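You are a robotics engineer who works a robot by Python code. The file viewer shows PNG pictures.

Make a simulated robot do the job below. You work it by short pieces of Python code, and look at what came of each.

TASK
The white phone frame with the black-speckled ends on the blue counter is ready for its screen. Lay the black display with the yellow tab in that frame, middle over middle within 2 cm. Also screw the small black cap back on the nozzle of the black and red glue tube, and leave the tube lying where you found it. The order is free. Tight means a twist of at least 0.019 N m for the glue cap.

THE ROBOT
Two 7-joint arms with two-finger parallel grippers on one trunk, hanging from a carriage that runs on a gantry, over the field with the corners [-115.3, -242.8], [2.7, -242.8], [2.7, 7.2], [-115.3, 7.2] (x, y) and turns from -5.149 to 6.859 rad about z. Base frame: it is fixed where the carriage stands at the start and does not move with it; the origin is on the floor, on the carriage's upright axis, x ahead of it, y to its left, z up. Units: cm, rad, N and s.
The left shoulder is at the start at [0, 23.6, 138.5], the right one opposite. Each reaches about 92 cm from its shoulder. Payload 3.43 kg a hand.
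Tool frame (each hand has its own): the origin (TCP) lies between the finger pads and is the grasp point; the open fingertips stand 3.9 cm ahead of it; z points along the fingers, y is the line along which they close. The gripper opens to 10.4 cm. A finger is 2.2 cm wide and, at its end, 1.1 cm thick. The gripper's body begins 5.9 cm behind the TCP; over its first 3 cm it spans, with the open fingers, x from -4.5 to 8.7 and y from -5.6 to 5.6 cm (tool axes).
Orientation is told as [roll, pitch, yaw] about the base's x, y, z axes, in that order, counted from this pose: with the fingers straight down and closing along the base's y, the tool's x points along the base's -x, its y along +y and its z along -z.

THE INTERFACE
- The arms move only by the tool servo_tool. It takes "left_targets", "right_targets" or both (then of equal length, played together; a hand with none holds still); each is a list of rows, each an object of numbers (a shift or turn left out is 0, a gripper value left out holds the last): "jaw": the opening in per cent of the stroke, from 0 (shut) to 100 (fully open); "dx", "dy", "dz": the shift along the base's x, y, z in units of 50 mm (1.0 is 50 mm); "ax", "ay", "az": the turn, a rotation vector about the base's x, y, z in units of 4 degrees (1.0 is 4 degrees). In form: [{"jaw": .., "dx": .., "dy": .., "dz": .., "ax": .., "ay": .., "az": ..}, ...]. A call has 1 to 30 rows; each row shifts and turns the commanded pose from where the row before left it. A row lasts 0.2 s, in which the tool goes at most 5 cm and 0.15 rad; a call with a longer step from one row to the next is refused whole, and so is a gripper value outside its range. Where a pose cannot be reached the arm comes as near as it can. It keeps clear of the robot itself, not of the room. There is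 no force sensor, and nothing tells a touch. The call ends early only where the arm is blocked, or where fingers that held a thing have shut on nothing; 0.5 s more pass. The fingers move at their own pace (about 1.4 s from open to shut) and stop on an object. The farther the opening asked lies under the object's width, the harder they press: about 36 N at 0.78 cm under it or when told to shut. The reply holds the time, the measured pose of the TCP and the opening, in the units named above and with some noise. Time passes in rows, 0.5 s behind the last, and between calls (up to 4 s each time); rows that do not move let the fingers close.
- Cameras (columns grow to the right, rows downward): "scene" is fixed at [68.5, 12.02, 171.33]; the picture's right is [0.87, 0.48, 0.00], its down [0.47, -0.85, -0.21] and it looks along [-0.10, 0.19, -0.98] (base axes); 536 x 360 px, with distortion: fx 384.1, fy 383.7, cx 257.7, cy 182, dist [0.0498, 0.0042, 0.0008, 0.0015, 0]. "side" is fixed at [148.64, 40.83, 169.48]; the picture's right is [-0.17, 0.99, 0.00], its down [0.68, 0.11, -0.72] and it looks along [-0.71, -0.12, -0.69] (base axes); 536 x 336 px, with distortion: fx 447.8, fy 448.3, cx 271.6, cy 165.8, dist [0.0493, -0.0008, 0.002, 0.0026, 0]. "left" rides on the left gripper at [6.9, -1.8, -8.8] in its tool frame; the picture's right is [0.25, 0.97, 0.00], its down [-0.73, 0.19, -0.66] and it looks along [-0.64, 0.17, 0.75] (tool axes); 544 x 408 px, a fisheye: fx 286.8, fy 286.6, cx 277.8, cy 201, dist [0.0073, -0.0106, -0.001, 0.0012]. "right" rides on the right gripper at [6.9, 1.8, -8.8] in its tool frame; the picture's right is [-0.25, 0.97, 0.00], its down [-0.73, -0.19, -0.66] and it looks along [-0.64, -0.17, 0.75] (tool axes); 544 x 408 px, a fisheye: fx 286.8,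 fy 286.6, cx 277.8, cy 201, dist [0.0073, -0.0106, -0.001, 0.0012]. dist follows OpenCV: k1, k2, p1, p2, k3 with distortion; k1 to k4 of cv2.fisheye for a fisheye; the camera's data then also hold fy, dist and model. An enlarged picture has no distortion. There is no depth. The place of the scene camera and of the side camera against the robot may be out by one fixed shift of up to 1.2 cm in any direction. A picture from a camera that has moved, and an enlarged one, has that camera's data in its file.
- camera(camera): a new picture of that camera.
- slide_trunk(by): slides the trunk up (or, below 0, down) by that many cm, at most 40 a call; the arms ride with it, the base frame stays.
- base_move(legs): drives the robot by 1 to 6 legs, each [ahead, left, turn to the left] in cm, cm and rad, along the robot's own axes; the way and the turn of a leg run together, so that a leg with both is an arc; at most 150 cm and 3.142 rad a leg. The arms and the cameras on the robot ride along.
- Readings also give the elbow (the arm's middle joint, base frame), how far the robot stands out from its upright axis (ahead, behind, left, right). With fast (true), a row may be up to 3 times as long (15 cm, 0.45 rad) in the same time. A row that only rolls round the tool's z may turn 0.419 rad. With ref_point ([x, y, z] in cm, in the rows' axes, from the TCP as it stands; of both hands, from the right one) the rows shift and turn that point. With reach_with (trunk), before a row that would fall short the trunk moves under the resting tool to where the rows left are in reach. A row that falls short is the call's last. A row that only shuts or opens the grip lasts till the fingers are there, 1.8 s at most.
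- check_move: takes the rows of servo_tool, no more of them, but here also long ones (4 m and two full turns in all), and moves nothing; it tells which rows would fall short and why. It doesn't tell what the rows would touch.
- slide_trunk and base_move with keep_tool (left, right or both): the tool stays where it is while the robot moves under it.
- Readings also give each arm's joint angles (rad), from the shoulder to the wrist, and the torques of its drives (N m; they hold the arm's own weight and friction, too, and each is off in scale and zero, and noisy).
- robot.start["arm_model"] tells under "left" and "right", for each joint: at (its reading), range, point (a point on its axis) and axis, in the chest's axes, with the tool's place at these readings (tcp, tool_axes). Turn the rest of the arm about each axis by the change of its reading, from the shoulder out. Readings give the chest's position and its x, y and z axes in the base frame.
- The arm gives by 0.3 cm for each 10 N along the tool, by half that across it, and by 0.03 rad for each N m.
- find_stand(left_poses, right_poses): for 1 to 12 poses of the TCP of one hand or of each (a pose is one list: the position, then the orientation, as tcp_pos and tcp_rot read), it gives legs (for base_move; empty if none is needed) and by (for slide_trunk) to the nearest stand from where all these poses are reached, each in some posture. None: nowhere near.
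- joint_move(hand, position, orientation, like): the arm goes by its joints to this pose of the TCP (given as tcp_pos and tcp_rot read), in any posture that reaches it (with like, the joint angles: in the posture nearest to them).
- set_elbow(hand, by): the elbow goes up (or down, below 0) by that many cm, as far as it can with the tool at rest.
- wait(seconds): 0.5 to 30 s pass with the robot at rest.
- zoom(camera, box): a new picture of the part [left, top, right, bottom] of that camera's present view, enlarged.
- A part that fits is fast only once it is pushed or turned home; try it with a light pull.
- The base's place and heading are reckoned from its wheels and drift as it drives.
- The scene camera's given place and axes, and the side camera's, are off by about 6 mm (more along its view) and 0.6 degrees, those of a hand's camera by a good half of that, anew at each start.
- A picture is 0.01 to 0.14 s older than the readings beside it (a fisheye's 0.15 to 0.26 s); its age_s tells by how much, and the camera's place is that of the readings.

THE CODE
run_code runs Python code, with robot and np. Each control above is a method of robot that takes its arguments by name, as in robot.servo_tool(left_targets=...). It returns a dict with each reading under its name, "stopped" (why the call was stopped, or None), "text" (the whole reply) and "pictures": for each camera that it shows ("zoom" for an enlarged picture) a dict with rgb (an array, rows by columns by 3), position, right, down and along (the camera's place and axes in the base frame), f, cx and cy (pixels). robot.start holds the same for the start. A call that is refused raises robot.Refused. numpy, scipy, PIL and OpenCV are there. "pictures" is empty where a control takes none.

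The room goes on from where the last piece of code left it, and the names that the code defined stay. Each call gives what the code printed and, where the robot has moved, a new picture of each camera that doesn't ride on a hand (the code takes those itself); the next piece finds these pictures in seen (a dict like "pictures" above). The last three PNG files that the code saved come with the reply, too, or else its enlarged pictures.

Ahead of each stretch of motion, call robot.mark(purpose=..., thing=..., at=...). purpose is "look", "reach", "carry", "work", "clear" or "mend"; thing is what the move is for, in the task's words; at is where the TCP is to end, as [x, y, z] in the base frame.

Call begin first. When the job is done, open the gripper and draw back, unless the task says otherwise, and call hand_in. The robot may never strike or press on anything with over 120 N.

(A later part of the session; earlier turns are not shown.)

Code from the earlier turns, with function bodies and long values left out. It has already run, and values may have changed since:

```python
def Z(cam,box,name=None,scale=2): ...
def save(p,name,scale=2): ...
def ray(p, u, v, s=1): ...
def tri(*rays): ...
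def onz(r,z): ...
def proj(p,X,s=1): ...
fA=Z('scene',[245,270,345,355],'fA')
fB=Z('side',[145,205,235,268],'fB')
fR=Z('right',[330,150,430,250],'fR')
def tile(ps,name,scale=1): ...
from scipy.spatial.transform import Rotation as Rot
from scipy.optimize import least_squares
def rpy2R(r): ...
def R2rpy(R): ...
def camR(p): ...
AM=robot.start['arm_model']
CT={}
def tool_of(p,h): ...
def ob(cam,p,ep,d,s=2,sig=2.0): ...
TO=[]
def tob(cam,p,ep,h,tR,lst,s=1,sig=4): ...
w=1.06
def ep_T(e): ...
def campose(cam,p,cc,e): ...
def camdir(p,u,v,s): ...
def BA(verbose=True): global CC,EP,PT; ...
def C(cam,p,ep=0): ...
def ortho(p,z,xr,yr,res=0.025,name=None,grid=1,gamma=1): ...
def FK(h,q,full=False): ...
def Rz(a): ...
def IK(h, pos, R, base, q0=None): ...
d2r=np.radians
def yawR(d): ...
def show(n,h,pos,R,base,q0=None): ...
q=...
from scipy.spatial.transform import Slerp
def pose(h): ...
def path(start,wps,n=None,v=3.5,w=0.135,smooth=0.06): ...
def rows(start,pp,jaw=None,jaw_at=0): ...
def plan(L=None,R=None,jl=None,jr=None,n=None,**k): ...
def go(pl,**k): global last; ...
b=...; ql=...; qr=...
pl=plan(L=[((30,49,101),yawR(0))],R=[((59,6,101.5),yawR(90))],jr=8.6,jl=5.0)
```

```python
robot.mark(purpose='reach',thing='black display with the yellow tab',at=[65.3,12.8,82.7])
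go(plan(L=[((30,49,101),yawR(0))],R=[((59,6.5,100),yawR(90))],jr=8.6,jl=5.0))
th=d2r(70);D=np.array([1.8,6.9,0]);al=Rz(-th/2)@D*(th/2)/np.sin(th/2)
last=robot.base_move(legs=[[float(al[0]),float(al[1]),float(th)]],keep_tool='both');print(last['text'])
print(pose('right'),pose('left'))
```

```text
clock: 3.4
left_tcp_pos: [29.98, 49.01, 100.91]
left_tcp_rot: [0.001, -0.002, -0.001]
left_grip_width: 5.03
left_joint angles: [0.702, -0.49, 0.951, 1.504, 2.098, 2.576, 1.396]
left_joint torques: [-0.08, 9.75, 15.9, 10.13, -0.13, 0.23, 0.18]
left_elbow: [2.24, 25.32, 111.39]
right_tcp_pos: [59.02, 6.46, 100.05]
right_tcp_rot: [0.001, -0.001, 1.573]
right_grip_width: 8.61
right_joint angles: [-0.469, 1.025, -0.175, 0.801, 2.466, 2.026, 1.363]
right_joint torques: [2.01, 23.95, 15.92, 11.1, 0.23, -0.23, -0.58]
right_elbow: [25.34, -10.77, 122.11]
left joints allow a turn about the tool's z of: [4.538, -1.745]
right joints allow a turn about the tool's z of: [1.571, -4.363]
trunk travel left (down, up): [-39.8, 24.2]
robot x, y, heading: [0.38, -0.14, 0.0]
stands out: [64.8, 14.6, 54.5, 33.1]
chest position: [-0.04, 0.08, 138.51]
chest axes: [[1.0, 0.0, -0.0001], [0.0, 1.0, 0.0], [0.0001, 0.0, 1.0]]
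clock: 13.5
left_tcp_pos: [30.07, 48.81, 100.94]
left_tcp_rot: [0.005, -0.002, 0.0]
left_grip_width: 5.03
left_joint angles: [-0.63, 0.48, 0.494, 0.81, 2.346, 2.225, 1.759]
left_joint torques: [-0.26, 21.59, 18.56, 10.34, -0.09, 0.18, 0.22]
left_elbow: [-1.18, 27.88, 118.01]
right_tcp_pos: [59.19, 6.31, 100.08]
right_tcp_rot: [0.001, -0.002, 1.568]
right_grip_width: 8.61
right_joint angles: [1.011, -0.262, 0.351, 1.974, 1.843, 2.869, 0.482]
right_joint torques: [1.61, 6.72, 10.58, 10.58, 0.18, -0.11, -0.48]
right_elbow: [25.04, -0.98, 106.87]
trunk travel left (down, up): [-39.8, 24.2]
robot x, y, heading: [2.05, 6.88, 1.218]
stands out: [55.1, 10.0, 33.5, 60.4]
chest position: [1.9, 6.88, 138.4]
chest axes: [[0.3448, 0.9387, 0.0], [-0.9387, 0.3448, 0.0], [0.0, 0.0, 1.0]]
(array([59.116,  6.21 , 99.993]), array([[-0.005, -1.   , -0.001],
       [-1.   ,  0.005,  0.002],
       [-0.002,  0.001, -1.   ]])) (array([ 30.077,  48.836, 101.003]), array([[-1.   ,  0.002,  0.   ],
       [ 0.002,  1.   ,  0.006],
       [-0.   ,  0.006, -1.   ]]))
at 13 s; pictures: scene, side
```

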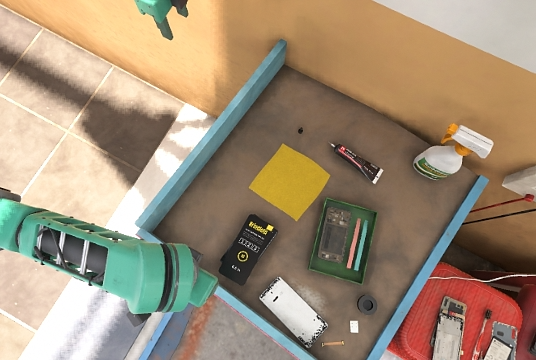

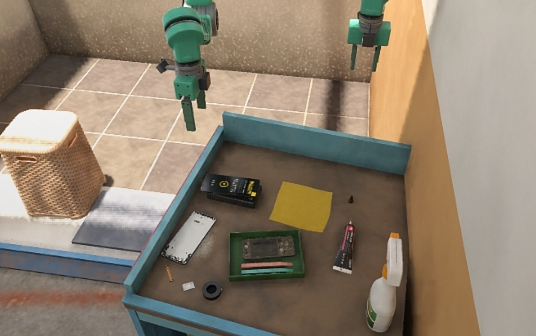

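```python
print({a:b for a,b in seen['scene'].items() if a!='rgb'})
R1=robot.camera(camera='right')['pictures']['right'];save(R1,'R1')
def ZP(cam,X,half,name=None,ep=0,scale=2):
    p=robot.camera(camera=cam)['pictures'][cam];u,v=proj(C(cam,p,ep),X);H,W=p['rgb'].shape[:2]
    hv=half if cam in('left','right') else half*H/W
    box=[max(0,u-half),max(0,v-hv),min(W,u+half),min(H,v+hv)]
    return Z(cam,[int(round(x)) for x in box],name,scale)
def pred(cam,p,ep,s=2):
    H,W=p['rgb'].shape[:2];q=C(cam,p,ep)
    print({k:tuple(int(round(x)) for x in proj(q,X,s)) for k,X in PT.items() if 0<proj(q,X)[0]<W and 0<proj(q,X)[1]<H})
dR1=ZP('right',(66,16,79),70,'dR1');pred('right',dR1,0)
tL1=ZP('left',(70,44,77),45,'tL1');pred('left',tL1,0)
```

```text
{'position': array([ 68.5 ,  12.02, 171.33]), 'right': array([0.875, 0.485, 0.   ]), 'down': array([ 0.473, -0.855, -0.213]), 'along': array([-0.103,  0.186, -0.977]), 'f': 384.1, 'cx': 257.7, 'cy': 182.0, 'fy': 383.7, 'dist': array([0.05 , 0.004, 0.001, 0.002, 0.   ]), 'model': 'radial', 'age_s': 0.092}
{'QC': (568, 469), 'clothB': (481, 1001), 'n1': (724, 597), 'n1tl': (778, 616), 'n2': (626, 620), 'tab': (608, 897)}
{'PG': (844, 724), 'captop': (934, 324), 'clothC': (495, 575), 'clothD': (654, 75), 'crimpL': (619, 893), 'crimpR': (827, 909), 'mark': (713, 895), 'tip': (883, 569)}
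at 13 s; pictures: R1.png, dR1.png, tL1.png
```

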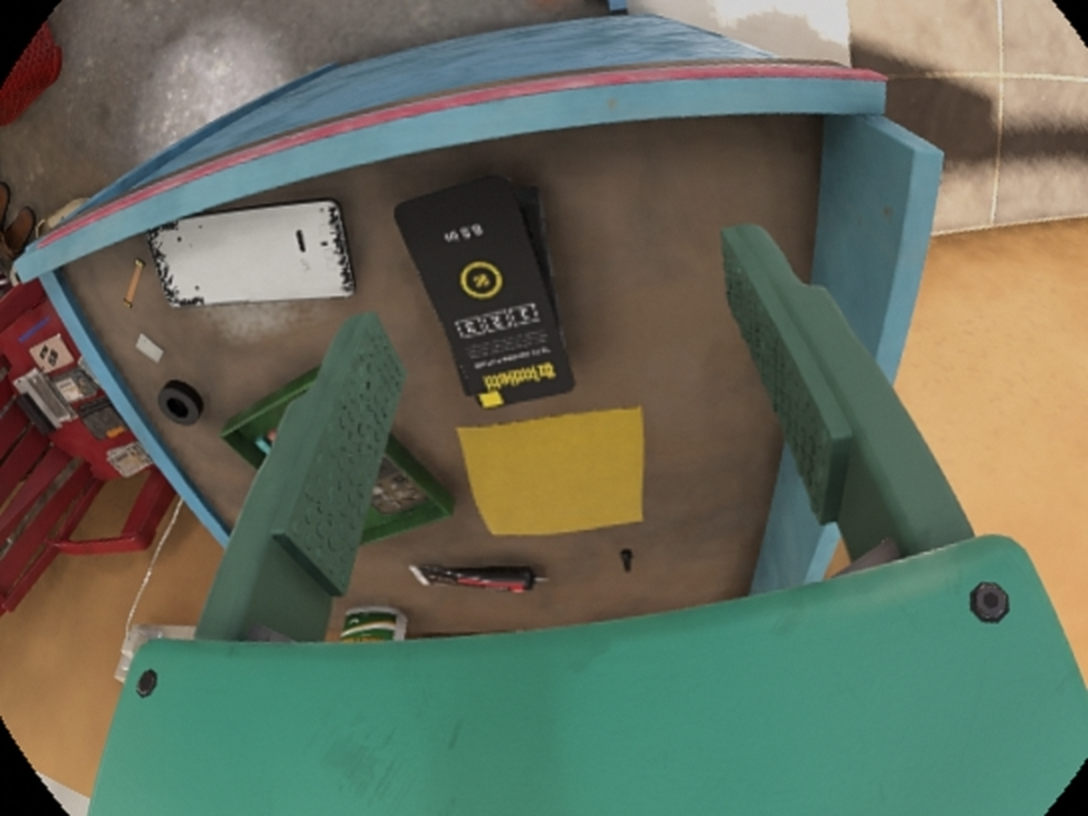

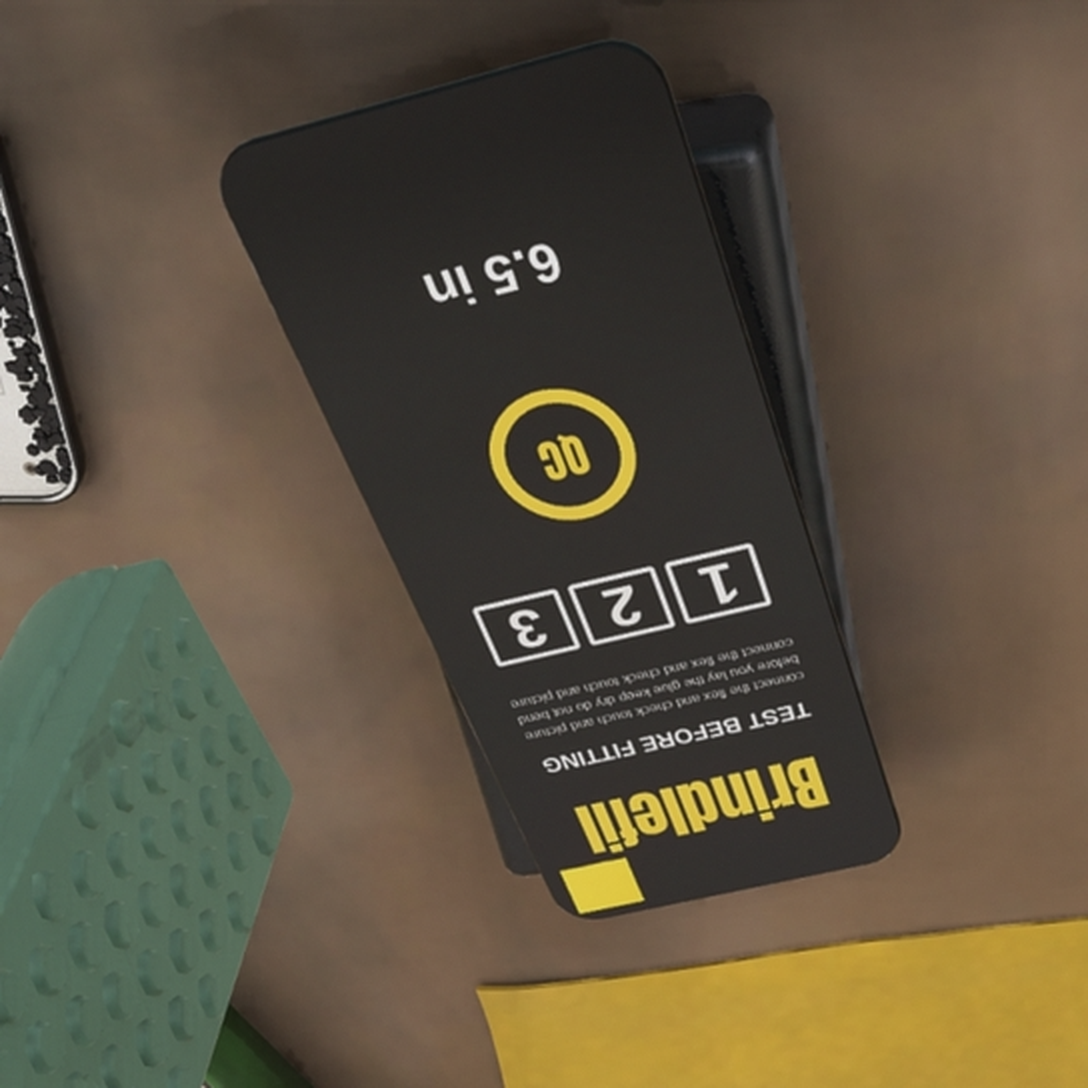

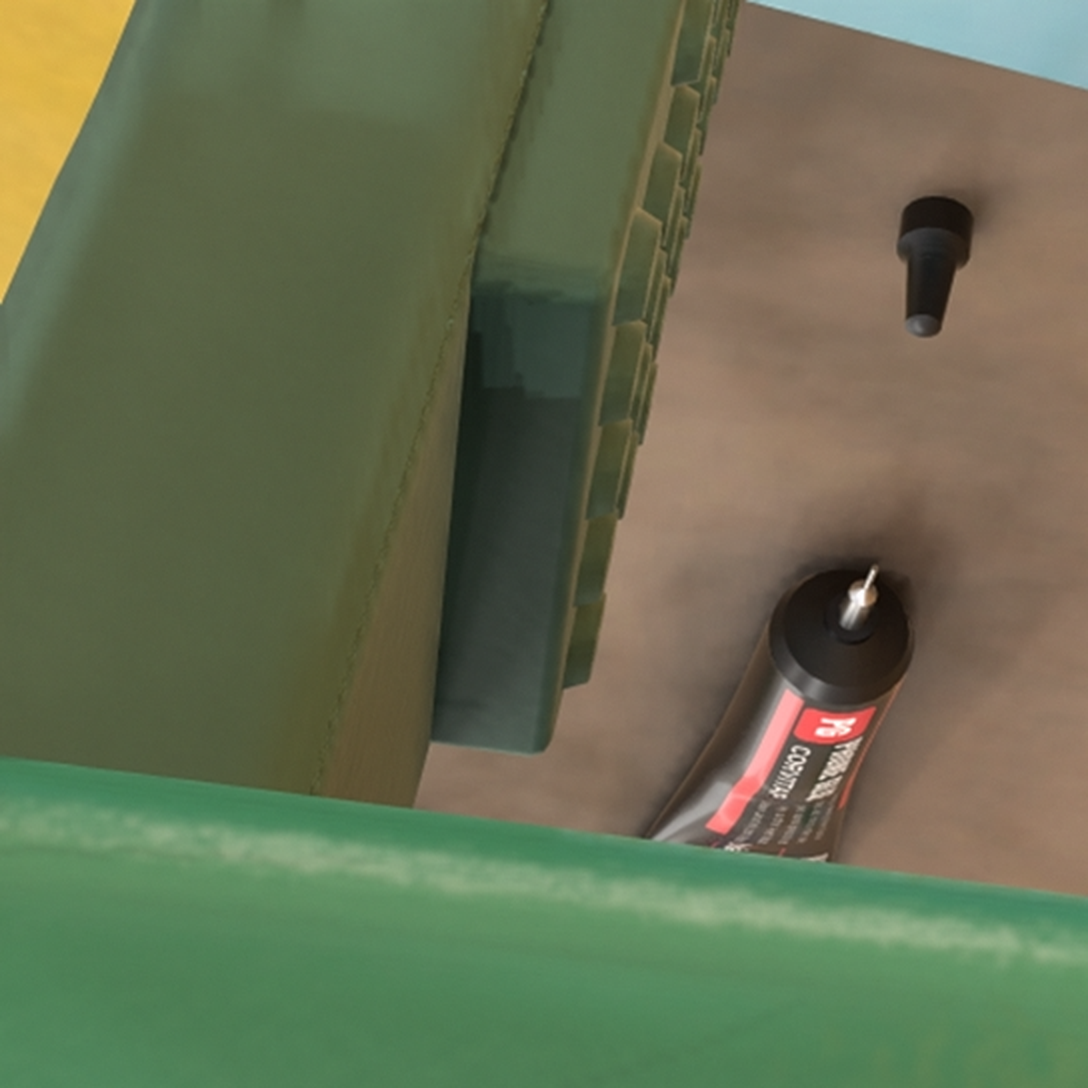

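```python
ob('right',dR1,1,{'QC':(564,457),'clothB':(476,988),'n1':(718,584),'n1tl':(772,604),'n2':(620,606),'tab':(602,886)})
ob('left',tL1,1,{'PG':(834,724),'captop':(924,325),'tip':(875,568)})
BA(False)
fR1=ZP('right',(82,8.5,76),60,'fR1',1);pred('right',fR1,1)
tR1=ZP('right',(72,47,76),66,'tR1',1);pred('right',tR1,1)
TR1=pose('right')
gB1=ZP('side',TR1[0],30,'gB1',1)
print([proj(C('side',gB1),ep_T(EP[1])[0]@(TR1[0]+TR1[1]@np.array([sx*w,sy*4.3,3.88]))+ep_T(EP[1])[1],2) for sy in(-1,1) for sx in(1,-1)])
```

```text
rms 0.3818451239889461
scene [ 1.025 -0.526  0.394] [0.183 0.411 0.058] +- [0.295 0.245 0.112]
side [0.347 0.411 0.173] [-0.004  0.12   0.193] +- [0.358 0.432 0.161]
left [-0.301 -0.214  0.036] [-0.02  -0.289  0.185] +- [0.039 0.048 0.051]
right [ 0.074 -0.387  0.075] [-0.07   0.148  0.21 ] +- [0.039 0.043 0.052]
EP [[np.float64(0.0), np.float64(0.0), np.float64(0.0)], [np.float64(0.0079), np.float64(0.0807), np.float64(0.0014)]]
{'d1': (505, 712), 'd2': (406, 540), 'd3': (492, 507), 'd4': (945, 502), 'flex': (231, 603), 'flex2': (186, 741), 'sq': (965, 610)}
{'PG': (494, 623), 'captop': (908, 549), 'clothB': (270, 10), 'clothC': (402, 406), 'clothD': (962, 355), 'crimpL': (75, 542), 'crimpR': (131, 611), 'mark': (115, 575), 'tip': (632, 577)}
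[array([417.514, 722.706]), array([559.545, 737.796]), array([586.521, 369.288]), array([721.742, 382.862])]
at 13 s; pictures: fR1.png, tR1.png, gB1.png
```

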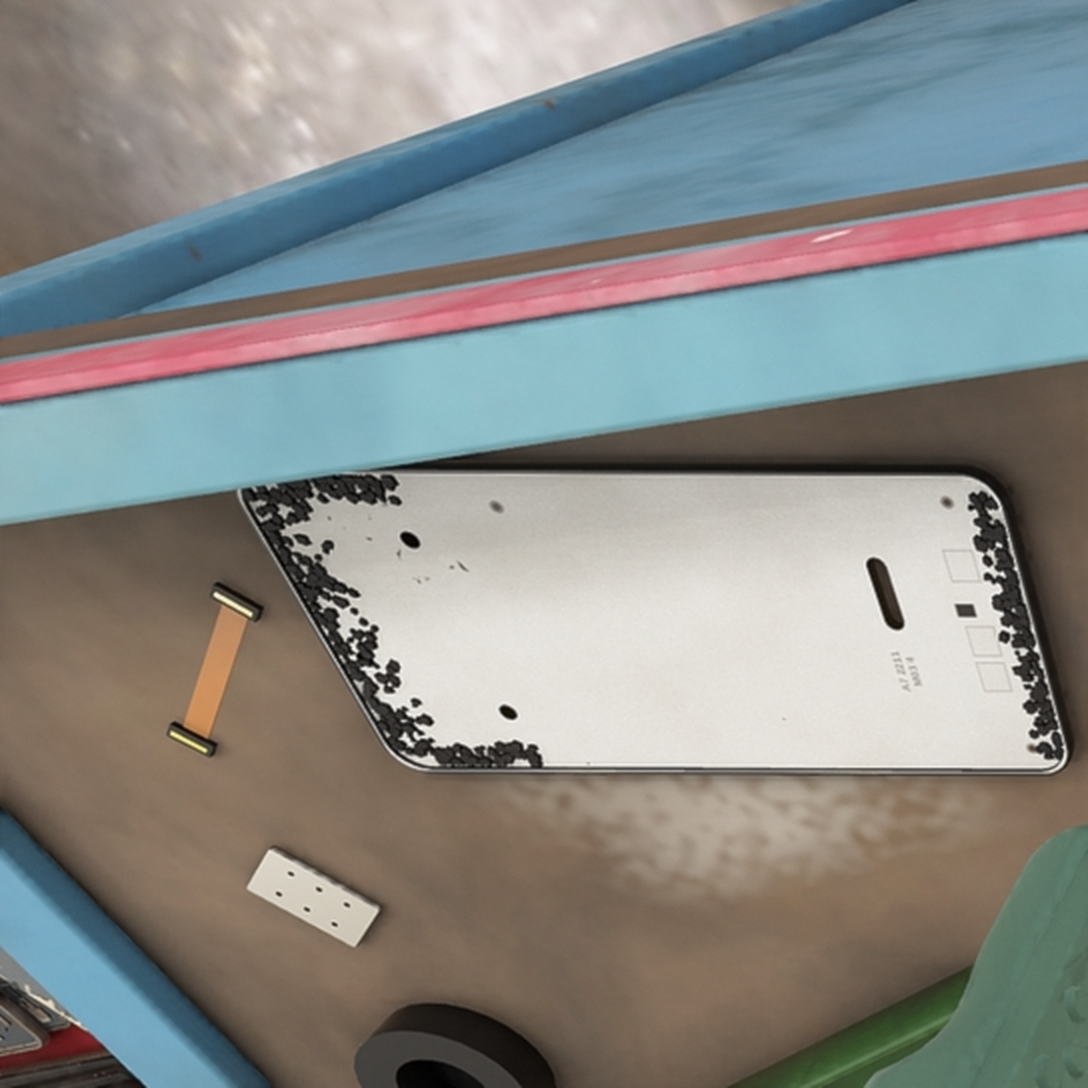

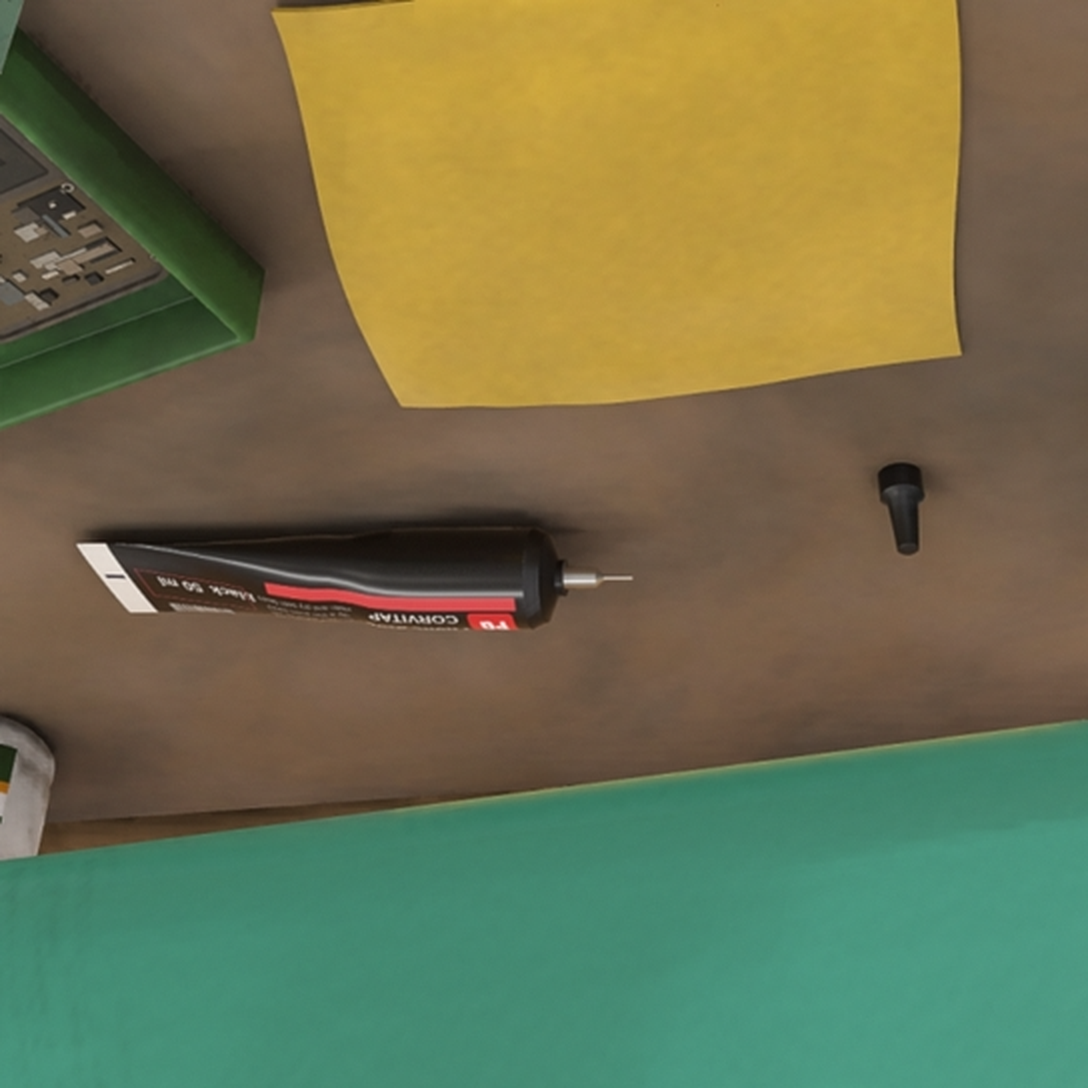

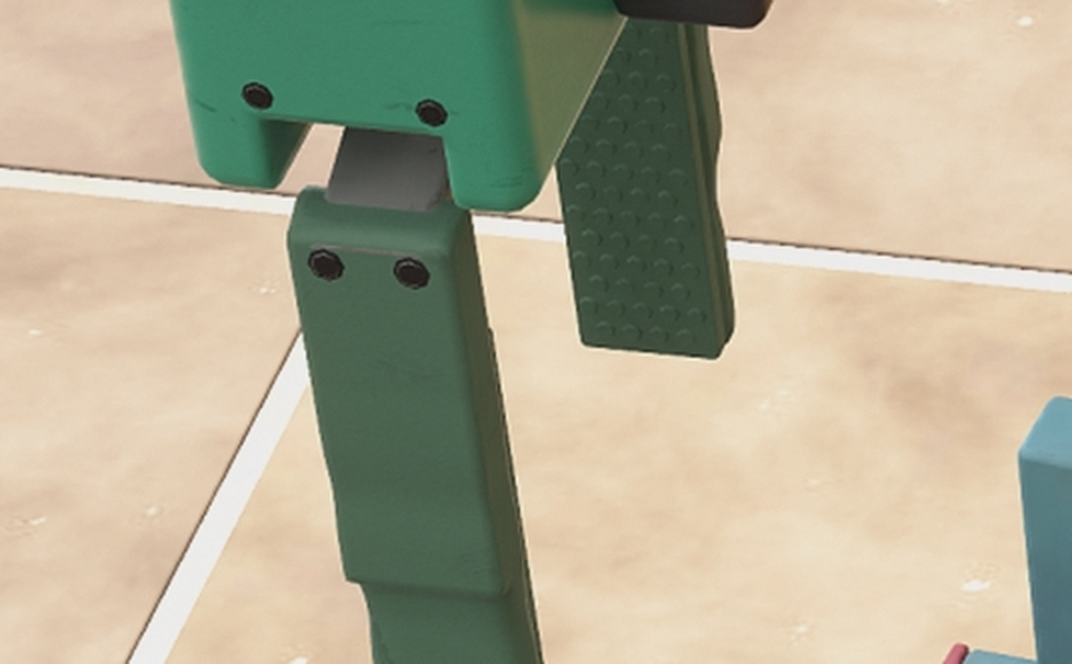

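```python
def W_(X,ep): Re,te=ep_T(EP[ep]);return Re@np.array(X)+te
def N_(X,ep): Re,te=ep_T(EP[ep]);return Re.T@(np.array(X)-te)
print([proj(C('right',dR1,1),W_(TR1[0]+TR1[1]@np.array([sx*w,-4.3,3.88]),1),2) for sx in(1,-1)])
ob('right',fR1,1,{'d1':(508,712),'d2':(410,540),'d3':(496,507),'d4':(947,502),'flex':(237,603),'flex2':(191,740),'sq':(965,610)})
ob('right',tR1,1,{'captop':(908,547),'clothB':(273,12),'clothC':(402,406),'clothD':(962,354),'crimpL':(76,543),'crimpR':(131,612),'mark':(115,576),'tip':(632,578)})
tob('side',gB1,1,'right',TR1,[((w,4.3,3.88),(582,345)),((-w,4.3,3.88),(718,360))],s=2,sig=5)
tob('right',dR1,1,'right',TR1,[((w,-4.3,3.88),(161,558)),((-w,-4.3,3.88),(293,793))],s=2,sig=6)
BA()
```

```text
[array([181.691, 531.522]), array([308.261, 764.182])]
rms 0.6282890957022222
scene [ 0.934 -0.504  0.492] [0.186 0.474 0.083] +- [0.247 0.196 0.104]
side [0.351 0.834 0.103] [0.118 0.132 0.197] +- [0.331 0.369 0.15 ]
left [-0.337 -0.189  0.067] [ 0.145 -0.17   0.257] +- [0.035 0.039 0.05 ]
right [ 0.131 -0.451  0.168] [0.026 0.048 0.198] +- [0.028 0.025 0.04 ]
EP [[np.float64(0.0), np.float64(0.0), np.float64(0.0)], [np.float64(-0.027), np.float64(0.0938), np.float64(0.0012)]]
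PG [74.365 49.397 77.868] [0.066 0.062 0.078]
QC [65.345 13.893 79.047] [0.044 0.037 0.06 ]
captop [62.709 49.289 77.526] [0.056 0.051 0.066]
clothA [58.135 29.539 75.284] [0.06  0.085 0.12 ]
clothB [72.799 27.816 75.454] [0.06  0.072 0.098]
clothC [74.86  42.42  75.365] [0.06  0.058 0.076]
clothD [60.181 44.115 75.379] [0.057 0.052 0.077]
crimpL [85.722 45.74  75.649] [0.071 0.071 0.087]
crimpR [86.105 50.23  75.222] [0.074 0.075 0.089]
d1 [86.954  9.308 75.62 ] [0.065 0.052 0.074]
d2 [86.021  5.322 75.633] [0.064 0.05  0.074]
d3 [83.714  5.198 75.646] [0.062 0.048 0.073]
d4 [74.439  7.576 75.671] [0.053 0.039 0.07 ]
flex [91.071  5.564 75.371] [0.07  0.055 0.076]
flex2 [94.937  8.053 75.387] [0.102 0.062 0.104]
mark [85.405 47.71  75.595] [0.072 0.072 0.087]
n1 [63.628 16.859 79.059] [0.04  0.036 0.056]
n1tl [62.861 17.473 79.047] [0.041 0.039 0.062]
n2 [65.384 16.851 79.052] [0.042 0.037 0.057]
sq [75.35   9.834 75.659] [0.053 0.041 0.07 ]
tab [67.766 22.771 79.031] [0.046 0.044 0.063]
tip [70.443 49.498 77.03 ] [0.062 0.059 0.073]
big side right [ 0.866 -2.302]
big side right [0.906 2.63 ]
big side right [0.72  2.331]
big right right [ 2.07  -2.685]
big right right [ 1.421 -2.976]
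at 13 s; pictures: none, as the robot has not moved
```

```python
TO[:]=TO[:-4];BA()
def TC(h,p):
    # picture with the calibrated camera expressed in the hand's tool frame
    R=CT[h][0];o=CT[h][1]+R@CC[h][:3];R=R@Rot.from_rotvec(CC[h][3:]).as_matrix()
    q=dict(p);q.update(position=o,right=R[:,0],down=R[:,1],along=R[:,2]);return q
def onax(r,k,val):
    o,d=r;return o+d*(val-o[k])/d[k]
for sx,uv in((1,(161,558)),(-1,(293,793))):
    r=ray(TC('right',dR1),*uv,2);print(onax(r,0,sx*w),onax(r,1,-4.3))
Lf3=Z('left',[200,110,380,290],'Lf3')
gB3=ZP('side',(30,49,103),32,'gB3',1)
```

```text
rms 0.389021745048231
scene [ 0.964 -0.466  0.431] [0.216 0.448 0.099] +- [0.249 0.198 0.105]
side [0.358 0.562 0.17 ] [0.056 0.116 0.219] +- [0.341 0.376 0.152]
left [-0.306 -0.214  0.041] [-0.001 -0.281  0.218] +- [0.036 0.039 0.05 ]
right [ 0.089 -0.358  0.053] [0.01  0.095 0.2  ] +- [0.031 0.03  0.044]
EP [[np.float64(0.0), np.float64(0.0), np.float64(0.0)], [np.float64(-0.0332), np.float64(0.1239), np.float64(0.0008)]]
PG [74.348 49.334 78.064] [0.067 0.064 0.083]
QC [65.342 13.883 79.236] [0.044 0.038 0.067]
captop [62.703 49.237 77.705] [0.057 0.053 0.071]
clothA [58.119 29.52  75.463] [0.06  0.086 0.123]
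clothB [72.784 27.792 75.649] [0.06  0.073 0.102]
clothC [74.841 42.364 75.571] [0.061 0.06  0.082]
clothD [60.176 44.067 75.572] [0.058 0.053 0.081]
crimpL [85.687 45.673 75.867] [0.072 0.073 0.092]
crimpR [86.07  50.155 75.44 ] [0.076 0.077 0.095]
d1 [86.905  9.301 75.831] [0.066 0.054 0.081]
d2 [85.973  5.32  75.843] [0.066 0.052 0.081]
d3 [83.67   5.197 75.855] [0.063 0.05  0.08 ]
d4 [74.413  7.569 75.88 ] [0.054 0.041 0.077]
flex [91.013  5.563 75.583] [0.071 0.058 0.083]
flex2 [94.871  8.051 75.599] [0.103 0.065 0.108]
mark [85.37  47.64  75.811] [0.073 0.074 0.093]
n1 [63.624 16.847 79.241] [0.041 0.037 0.063]
n1tl [62.858 17.458 79.234] [0.041 0.04  0.069]
n2 [65.379 16.838 79.237] [0.042 0.038 0.064]
sq [75.324  9.825 75.861] [0.054 0.042 0.077]
tab [67.755 22.748 79.225] [0.046 0.045 0.069]
tip [70.43  49.438 77.223] [0.063 0.06  0.078]
[ 1.06  -4.38   3.554] [ 1.137 -4.3    3.401]
[-1.06  -4.36   3.531] [-0.983 -4.3    3.417]
at 13 s; pictures: Lf3.png, gB3.png
```

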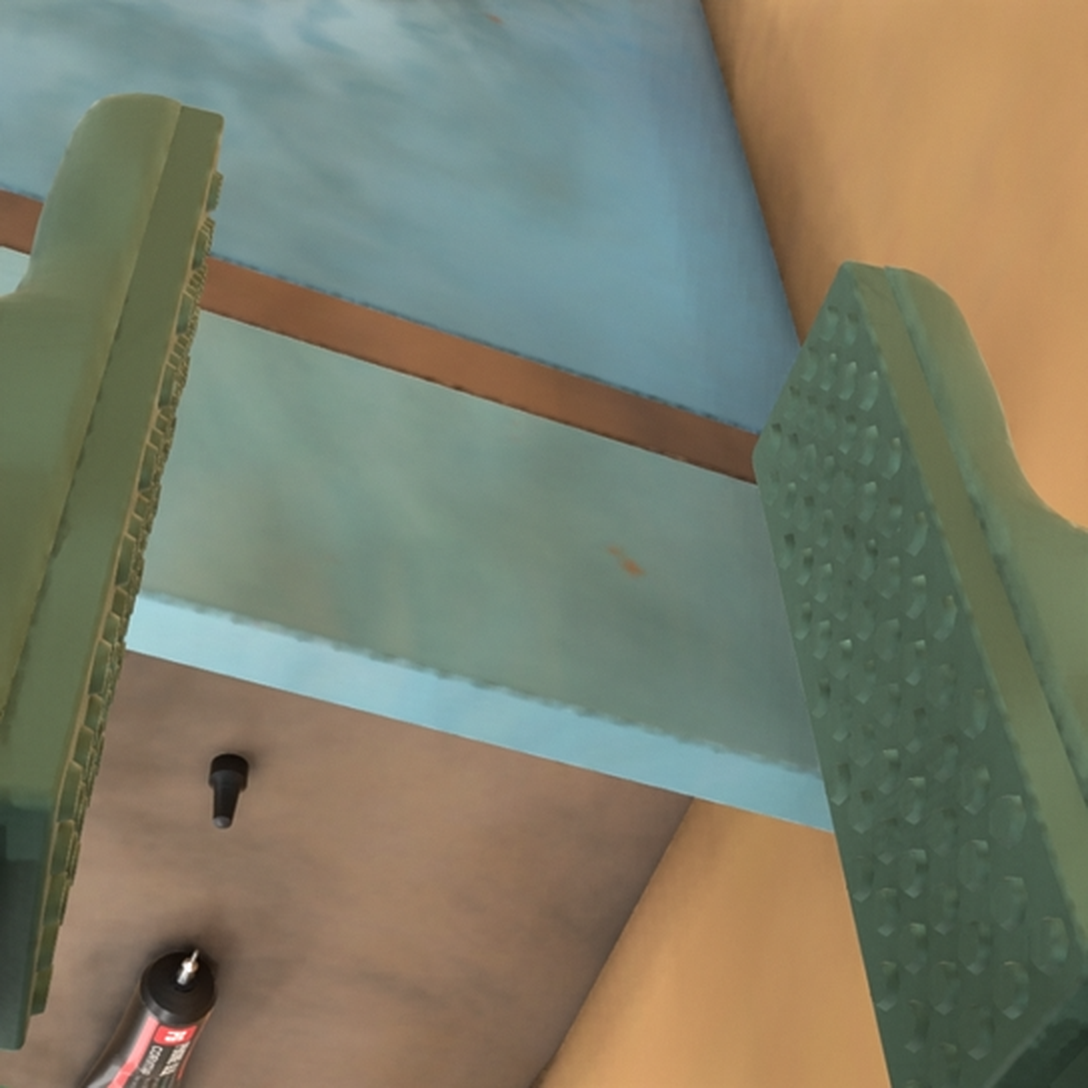

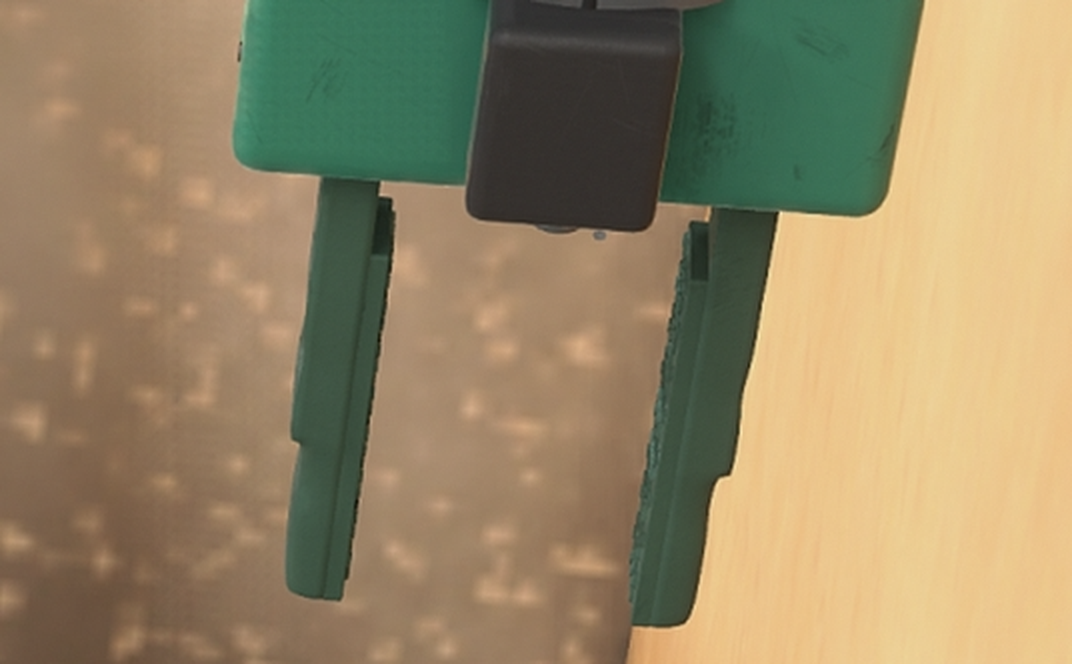

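```python
for sx,sy,uv in((1,-1,(223,114)),(1,1,(843,261)),(-1,1,(752,456))):
    r=ray(TC('left',Lf3),*uv,2);print(onax(r,0,sx*w),onax(r,1,sy*2.515))
def inT(r,tR,ep):
    Re,te=ep_T(EP[ep]);return tR[1].T@(Re.T@(r[0]-te)-tR[0]),tR[1].T@Re.T@r[1]
TL1=pose('left')
for uv in((342,601),(633,626)):print(onax(inT(ray(C('side',gB3),*uv,2),TL1,1),0,-w))
for uv in((582,345),(718,360)):print(onax(inT(ray(C('side',gB1),*uv,2),TR1,1),1,4.3))
# side rail inner top edge from three views
for z in(80.5,81,81.5,82):
    out=[]
    for q,pts in((C('right',fR1,1),((0,524),(1087,362))),(C('right',fR),((204,0),(158,1087))),(C('scene',fA),((0,219),(645,713))),(C('side',fB),((421,0),(30,663)))):
        P=np.array([onz(ray(q,*uv,2),z) for uv in pts]);k=(P[1,1]-P[0,1])/(P[1,0]-P[0,0]);out.append((round(P[0,1]+k*(79-P[0,0]),2),round(np.degrees(np.arctan(k)),1)))
    print(z,[(float(a),float(b)) for a,b in out])
ortho(C('right',dR1,1),79.23,(59,72),(6,26),res=0.02,name='o1',gamma=0.6)
ortho(C('scene',fA),75.95,(71,92),(1,16),res=0.02,name='o2');
```

```text
[ 1.06  -2.58   2.939] [ 1.906 -2.515  1.278]
[1.06  2.564 2.89 ] [1.121 2.515 2.77 ]
[-1.06   2.587  2.934] [-0.938  2.515  2.759]
[-1.06  -2.73   3.143]
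[-1.06   2.513  3.173]
[1.098 4.3   3.472]
[-1.028  4.3    3.499]
80.5 [(3.52, -7.2), (3.56, -7.1), (3.59, -7.3), (4.12, -7.1)]
81 [(3.4, -7.2), (3.45, -7.1), (3.63, -7.3), (4.38, -7.1)]
81.5 [(3.27, -7.2), (3.34, -7.1), (3.68, -7.3), (4.63, -7.1)]
82 [(3.15, -7.2), (3.23, -7.1), (3.72, -7.3), (4.89, -7.1)]
at 13 s; pictures: o1.png, o2.png
```

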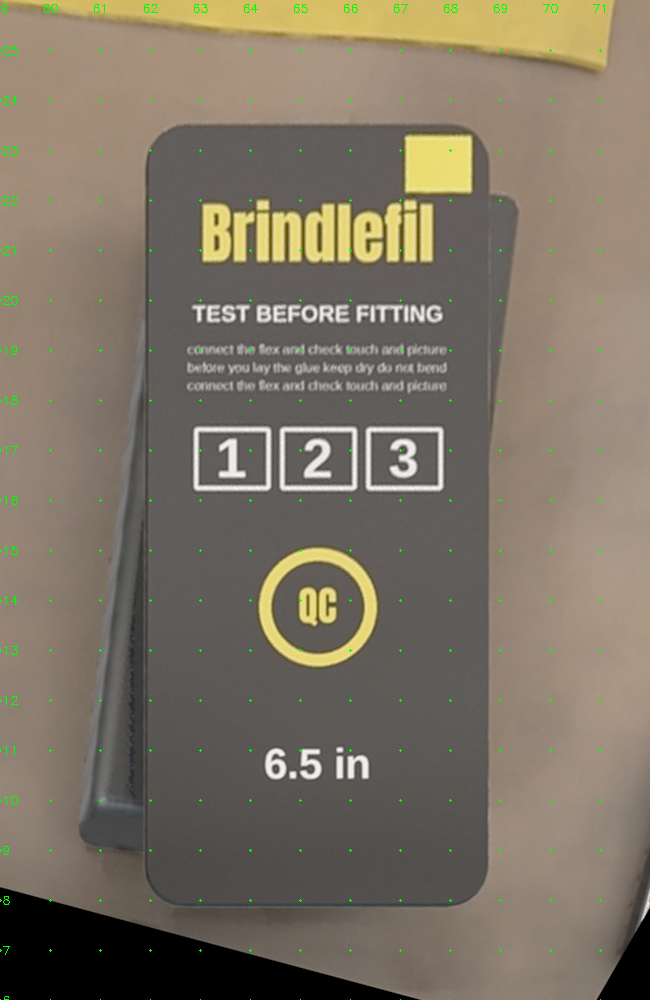

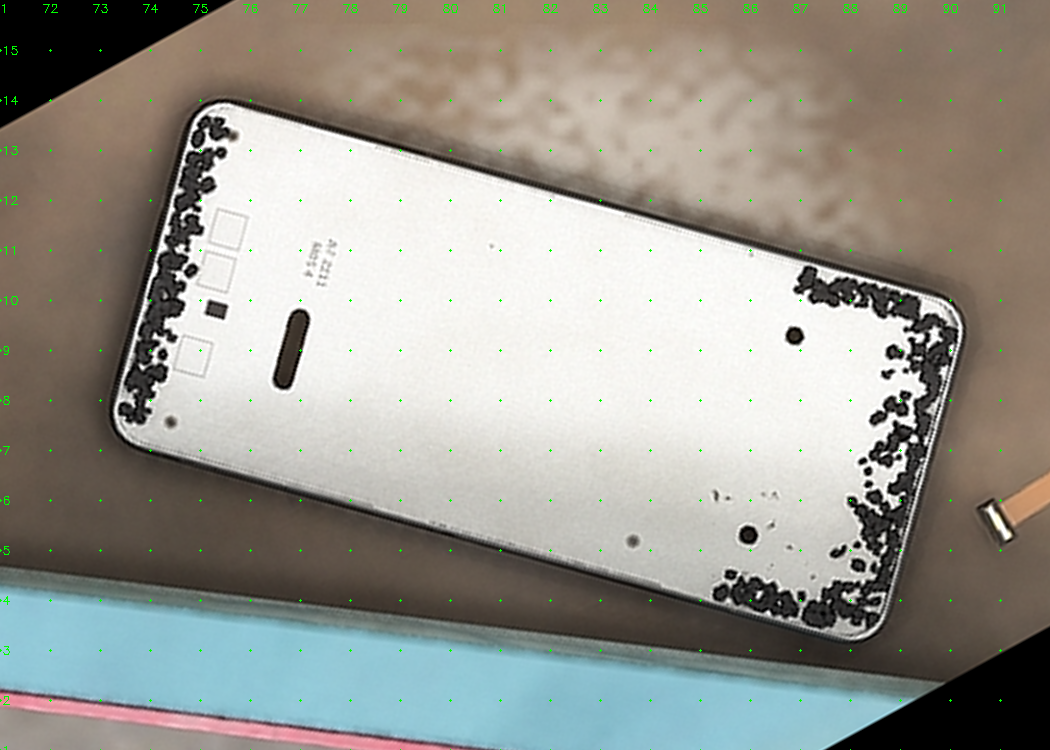

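```python
def tipz(wd):return 3.9-0.182*(10.4-wd)
for o in TO:
    if abs(abs(o[6][1])-5.2)<1e-6:o[6][1]=np.sign(o[6][1])*5.26
def cor(sx,sy,wd):return (sx*w,sy*(wd/2+0.06),tipz(wd)-0.02)
tob('side',gB1,1,'right',TR1,[(cor(1,1,8.61),(582,345)),(cor(-1,1,8.61),(718,360))],s=2,sig=5)
tob('right',dR1,1,'right',TR1,[(cor(1,-1,8.61),(161,558)),(cor(-1,-1,8.61),(293,793))],s=2,sig=6)
tob('left',Lf3,1,'left',TL1,[(cor(1,-1,5.03),(223,114)),(cor(1,1,5.03),(843,261)),(cor(-1,1,5.03),(752,456))],s=2,sig=5)
BA()
robot.mark(purpose='reach',thing='black display with the yellow tab',at=[65.3,13.0,82.0])
last=robot.slide_trunk(by=-12.5);print(last['text'])
dR2=ZP('right',(65,15,79),105,'dR2',1);pred('right',dR2,1)
uR2=ZP('right',(62,13,78.5),40,'uR2',1)
```

```text
rms 0.3330072812380852
scene [ 0.859 -0.538  0.368] [0.186 0.524 0.052] +- [0.249 0.197 0.103]
side [0.439 0.388 0.055] [-0.029  0.089  0.19 ] +- [0.329 0.369 0.148]
left [-0.338 -0.193 -0.053] [-0.002 -0.181  0.231] +- [0.029 0.032 0.046]
right [ 0.102 -0.36   0.004] [-0.027  0.084  0.195] +- [0.028 0.026 0.04 ]
EP [[np.float64(0.0), np.float64(0.0), np.float64(0.0)], [np.float64(-0.0092), np.float64(0.0728), np.float64(0.0016)]]
PG [74.36  49.391 78.087] [0.066 0.061 0.077]
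QC [65.36  13.895 79.23 ] [0.044 0.037 0.06 ]
captop [62.705 49.282 77.723] [0.056 0.05  0.066]
clothA [58.128 29.554 75.456] [0.06  0.085 0.12 ]
clothB [72.805 27.827 75.655] [0.06  0.072 0.097]
clothC [74.857 42.416 75.585] [0.06  0.058 0.076]
clothD [60.17  44.108 75.589] [0.057 0.051 0.076]
crimpL [85.709 45.735 75.89 ] [0.07  0.069 0.086]
crimpR [86.091 50.224 75.466] [0.074 0.074 0.089]
d1 [86.951  9.32  75.839] [0.064 0.051 0.074]
d2 [86.02   5.334 75.849] [0.064 0.05  0.074]
d3 [83.716  5.21  75.859] [0.062 0.047 0.073]
d4 [74.45   7.583 75.869] [0.053 0.039 0.07 ]
flex [91.064  5.58  75.593] [0.07  0.055 0.076]
flex2 [94.933  8.071 75.606] [0.102 0.062 0.104]
mark [85.392 47.705 75.836] [0.071 0.071 0.087]
n1 [63.638 16.864 79.239] [0.04  0.036 0.056]
n1tl [62.872 17.48  79.224] [0.041 0.039 0.062]
n2 [65.395 16.855 79.235] [0.042 0.037 0.057]
sq [75.36   9.842 75.856] [0.053 0.041 0.07 ]
tab [67.772 22.777 79.225] [0.046 0.044 0.063]
tip [70.438 49.492 77.245] [0.061 0.058 0.073]
clock: 15.6
left_tcp_pos: [30.1, 48.75, 88.45]
left_tcp_rot: [0.005, -0.002, 0.0]
left_grip_width: 5.03
left_joint angles: [-0.63, 0.483, 0.48, 0.82, 2.344, 2.229, 1.758]
left_joint torques: [-0.14, 22.16, 18.4, 9.74, 0.0, 0.12, 0.3]
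left_elbow: [-1.07, 27.78, 105.78]
right_tcp_pos: [59.19, 6.42, 87.62]
right_tcp_rot: [0.002, -0.002, 1.568]
right_grip_width: 8.61
right_joint angles: [1.011, -0.248, 0.323, 1.988, 1.841, 2.871, 0.48]
right_joint torques: [1.46, 7.78, 10.74, 11.03, 0.35, -0.47, -0.46]
right_elbow: [25.08, -0.93, 94.57]
trunk travel left (down, up): [-27.3, 36.7]
robot x, y, heading: [2.05, 6.89, 1.218]
stands out: [55.1, 9.9, 33.5, 60.3]
chest position: [1.89, 6.85, 126.13]
chest axes: [[0.3448, 0.9387, 0.0], [-0.9387, 0.3448, 0.0], [0.0, 0.0, 1.0]]
{'QC': (550, 494), 'clothA': (1029, 748), 'clothB': (505, 799), 'clothC': (614, 1028), 'clothD': (1027, 998), 'n1': (689, 583), 'n1tl': (735, 596), 'n2': (604, 599), 'sq': (17, 326), 'tab': (596, 782)}
at 16 s; pictures: scene, side, dR2.png, uR2.png
```

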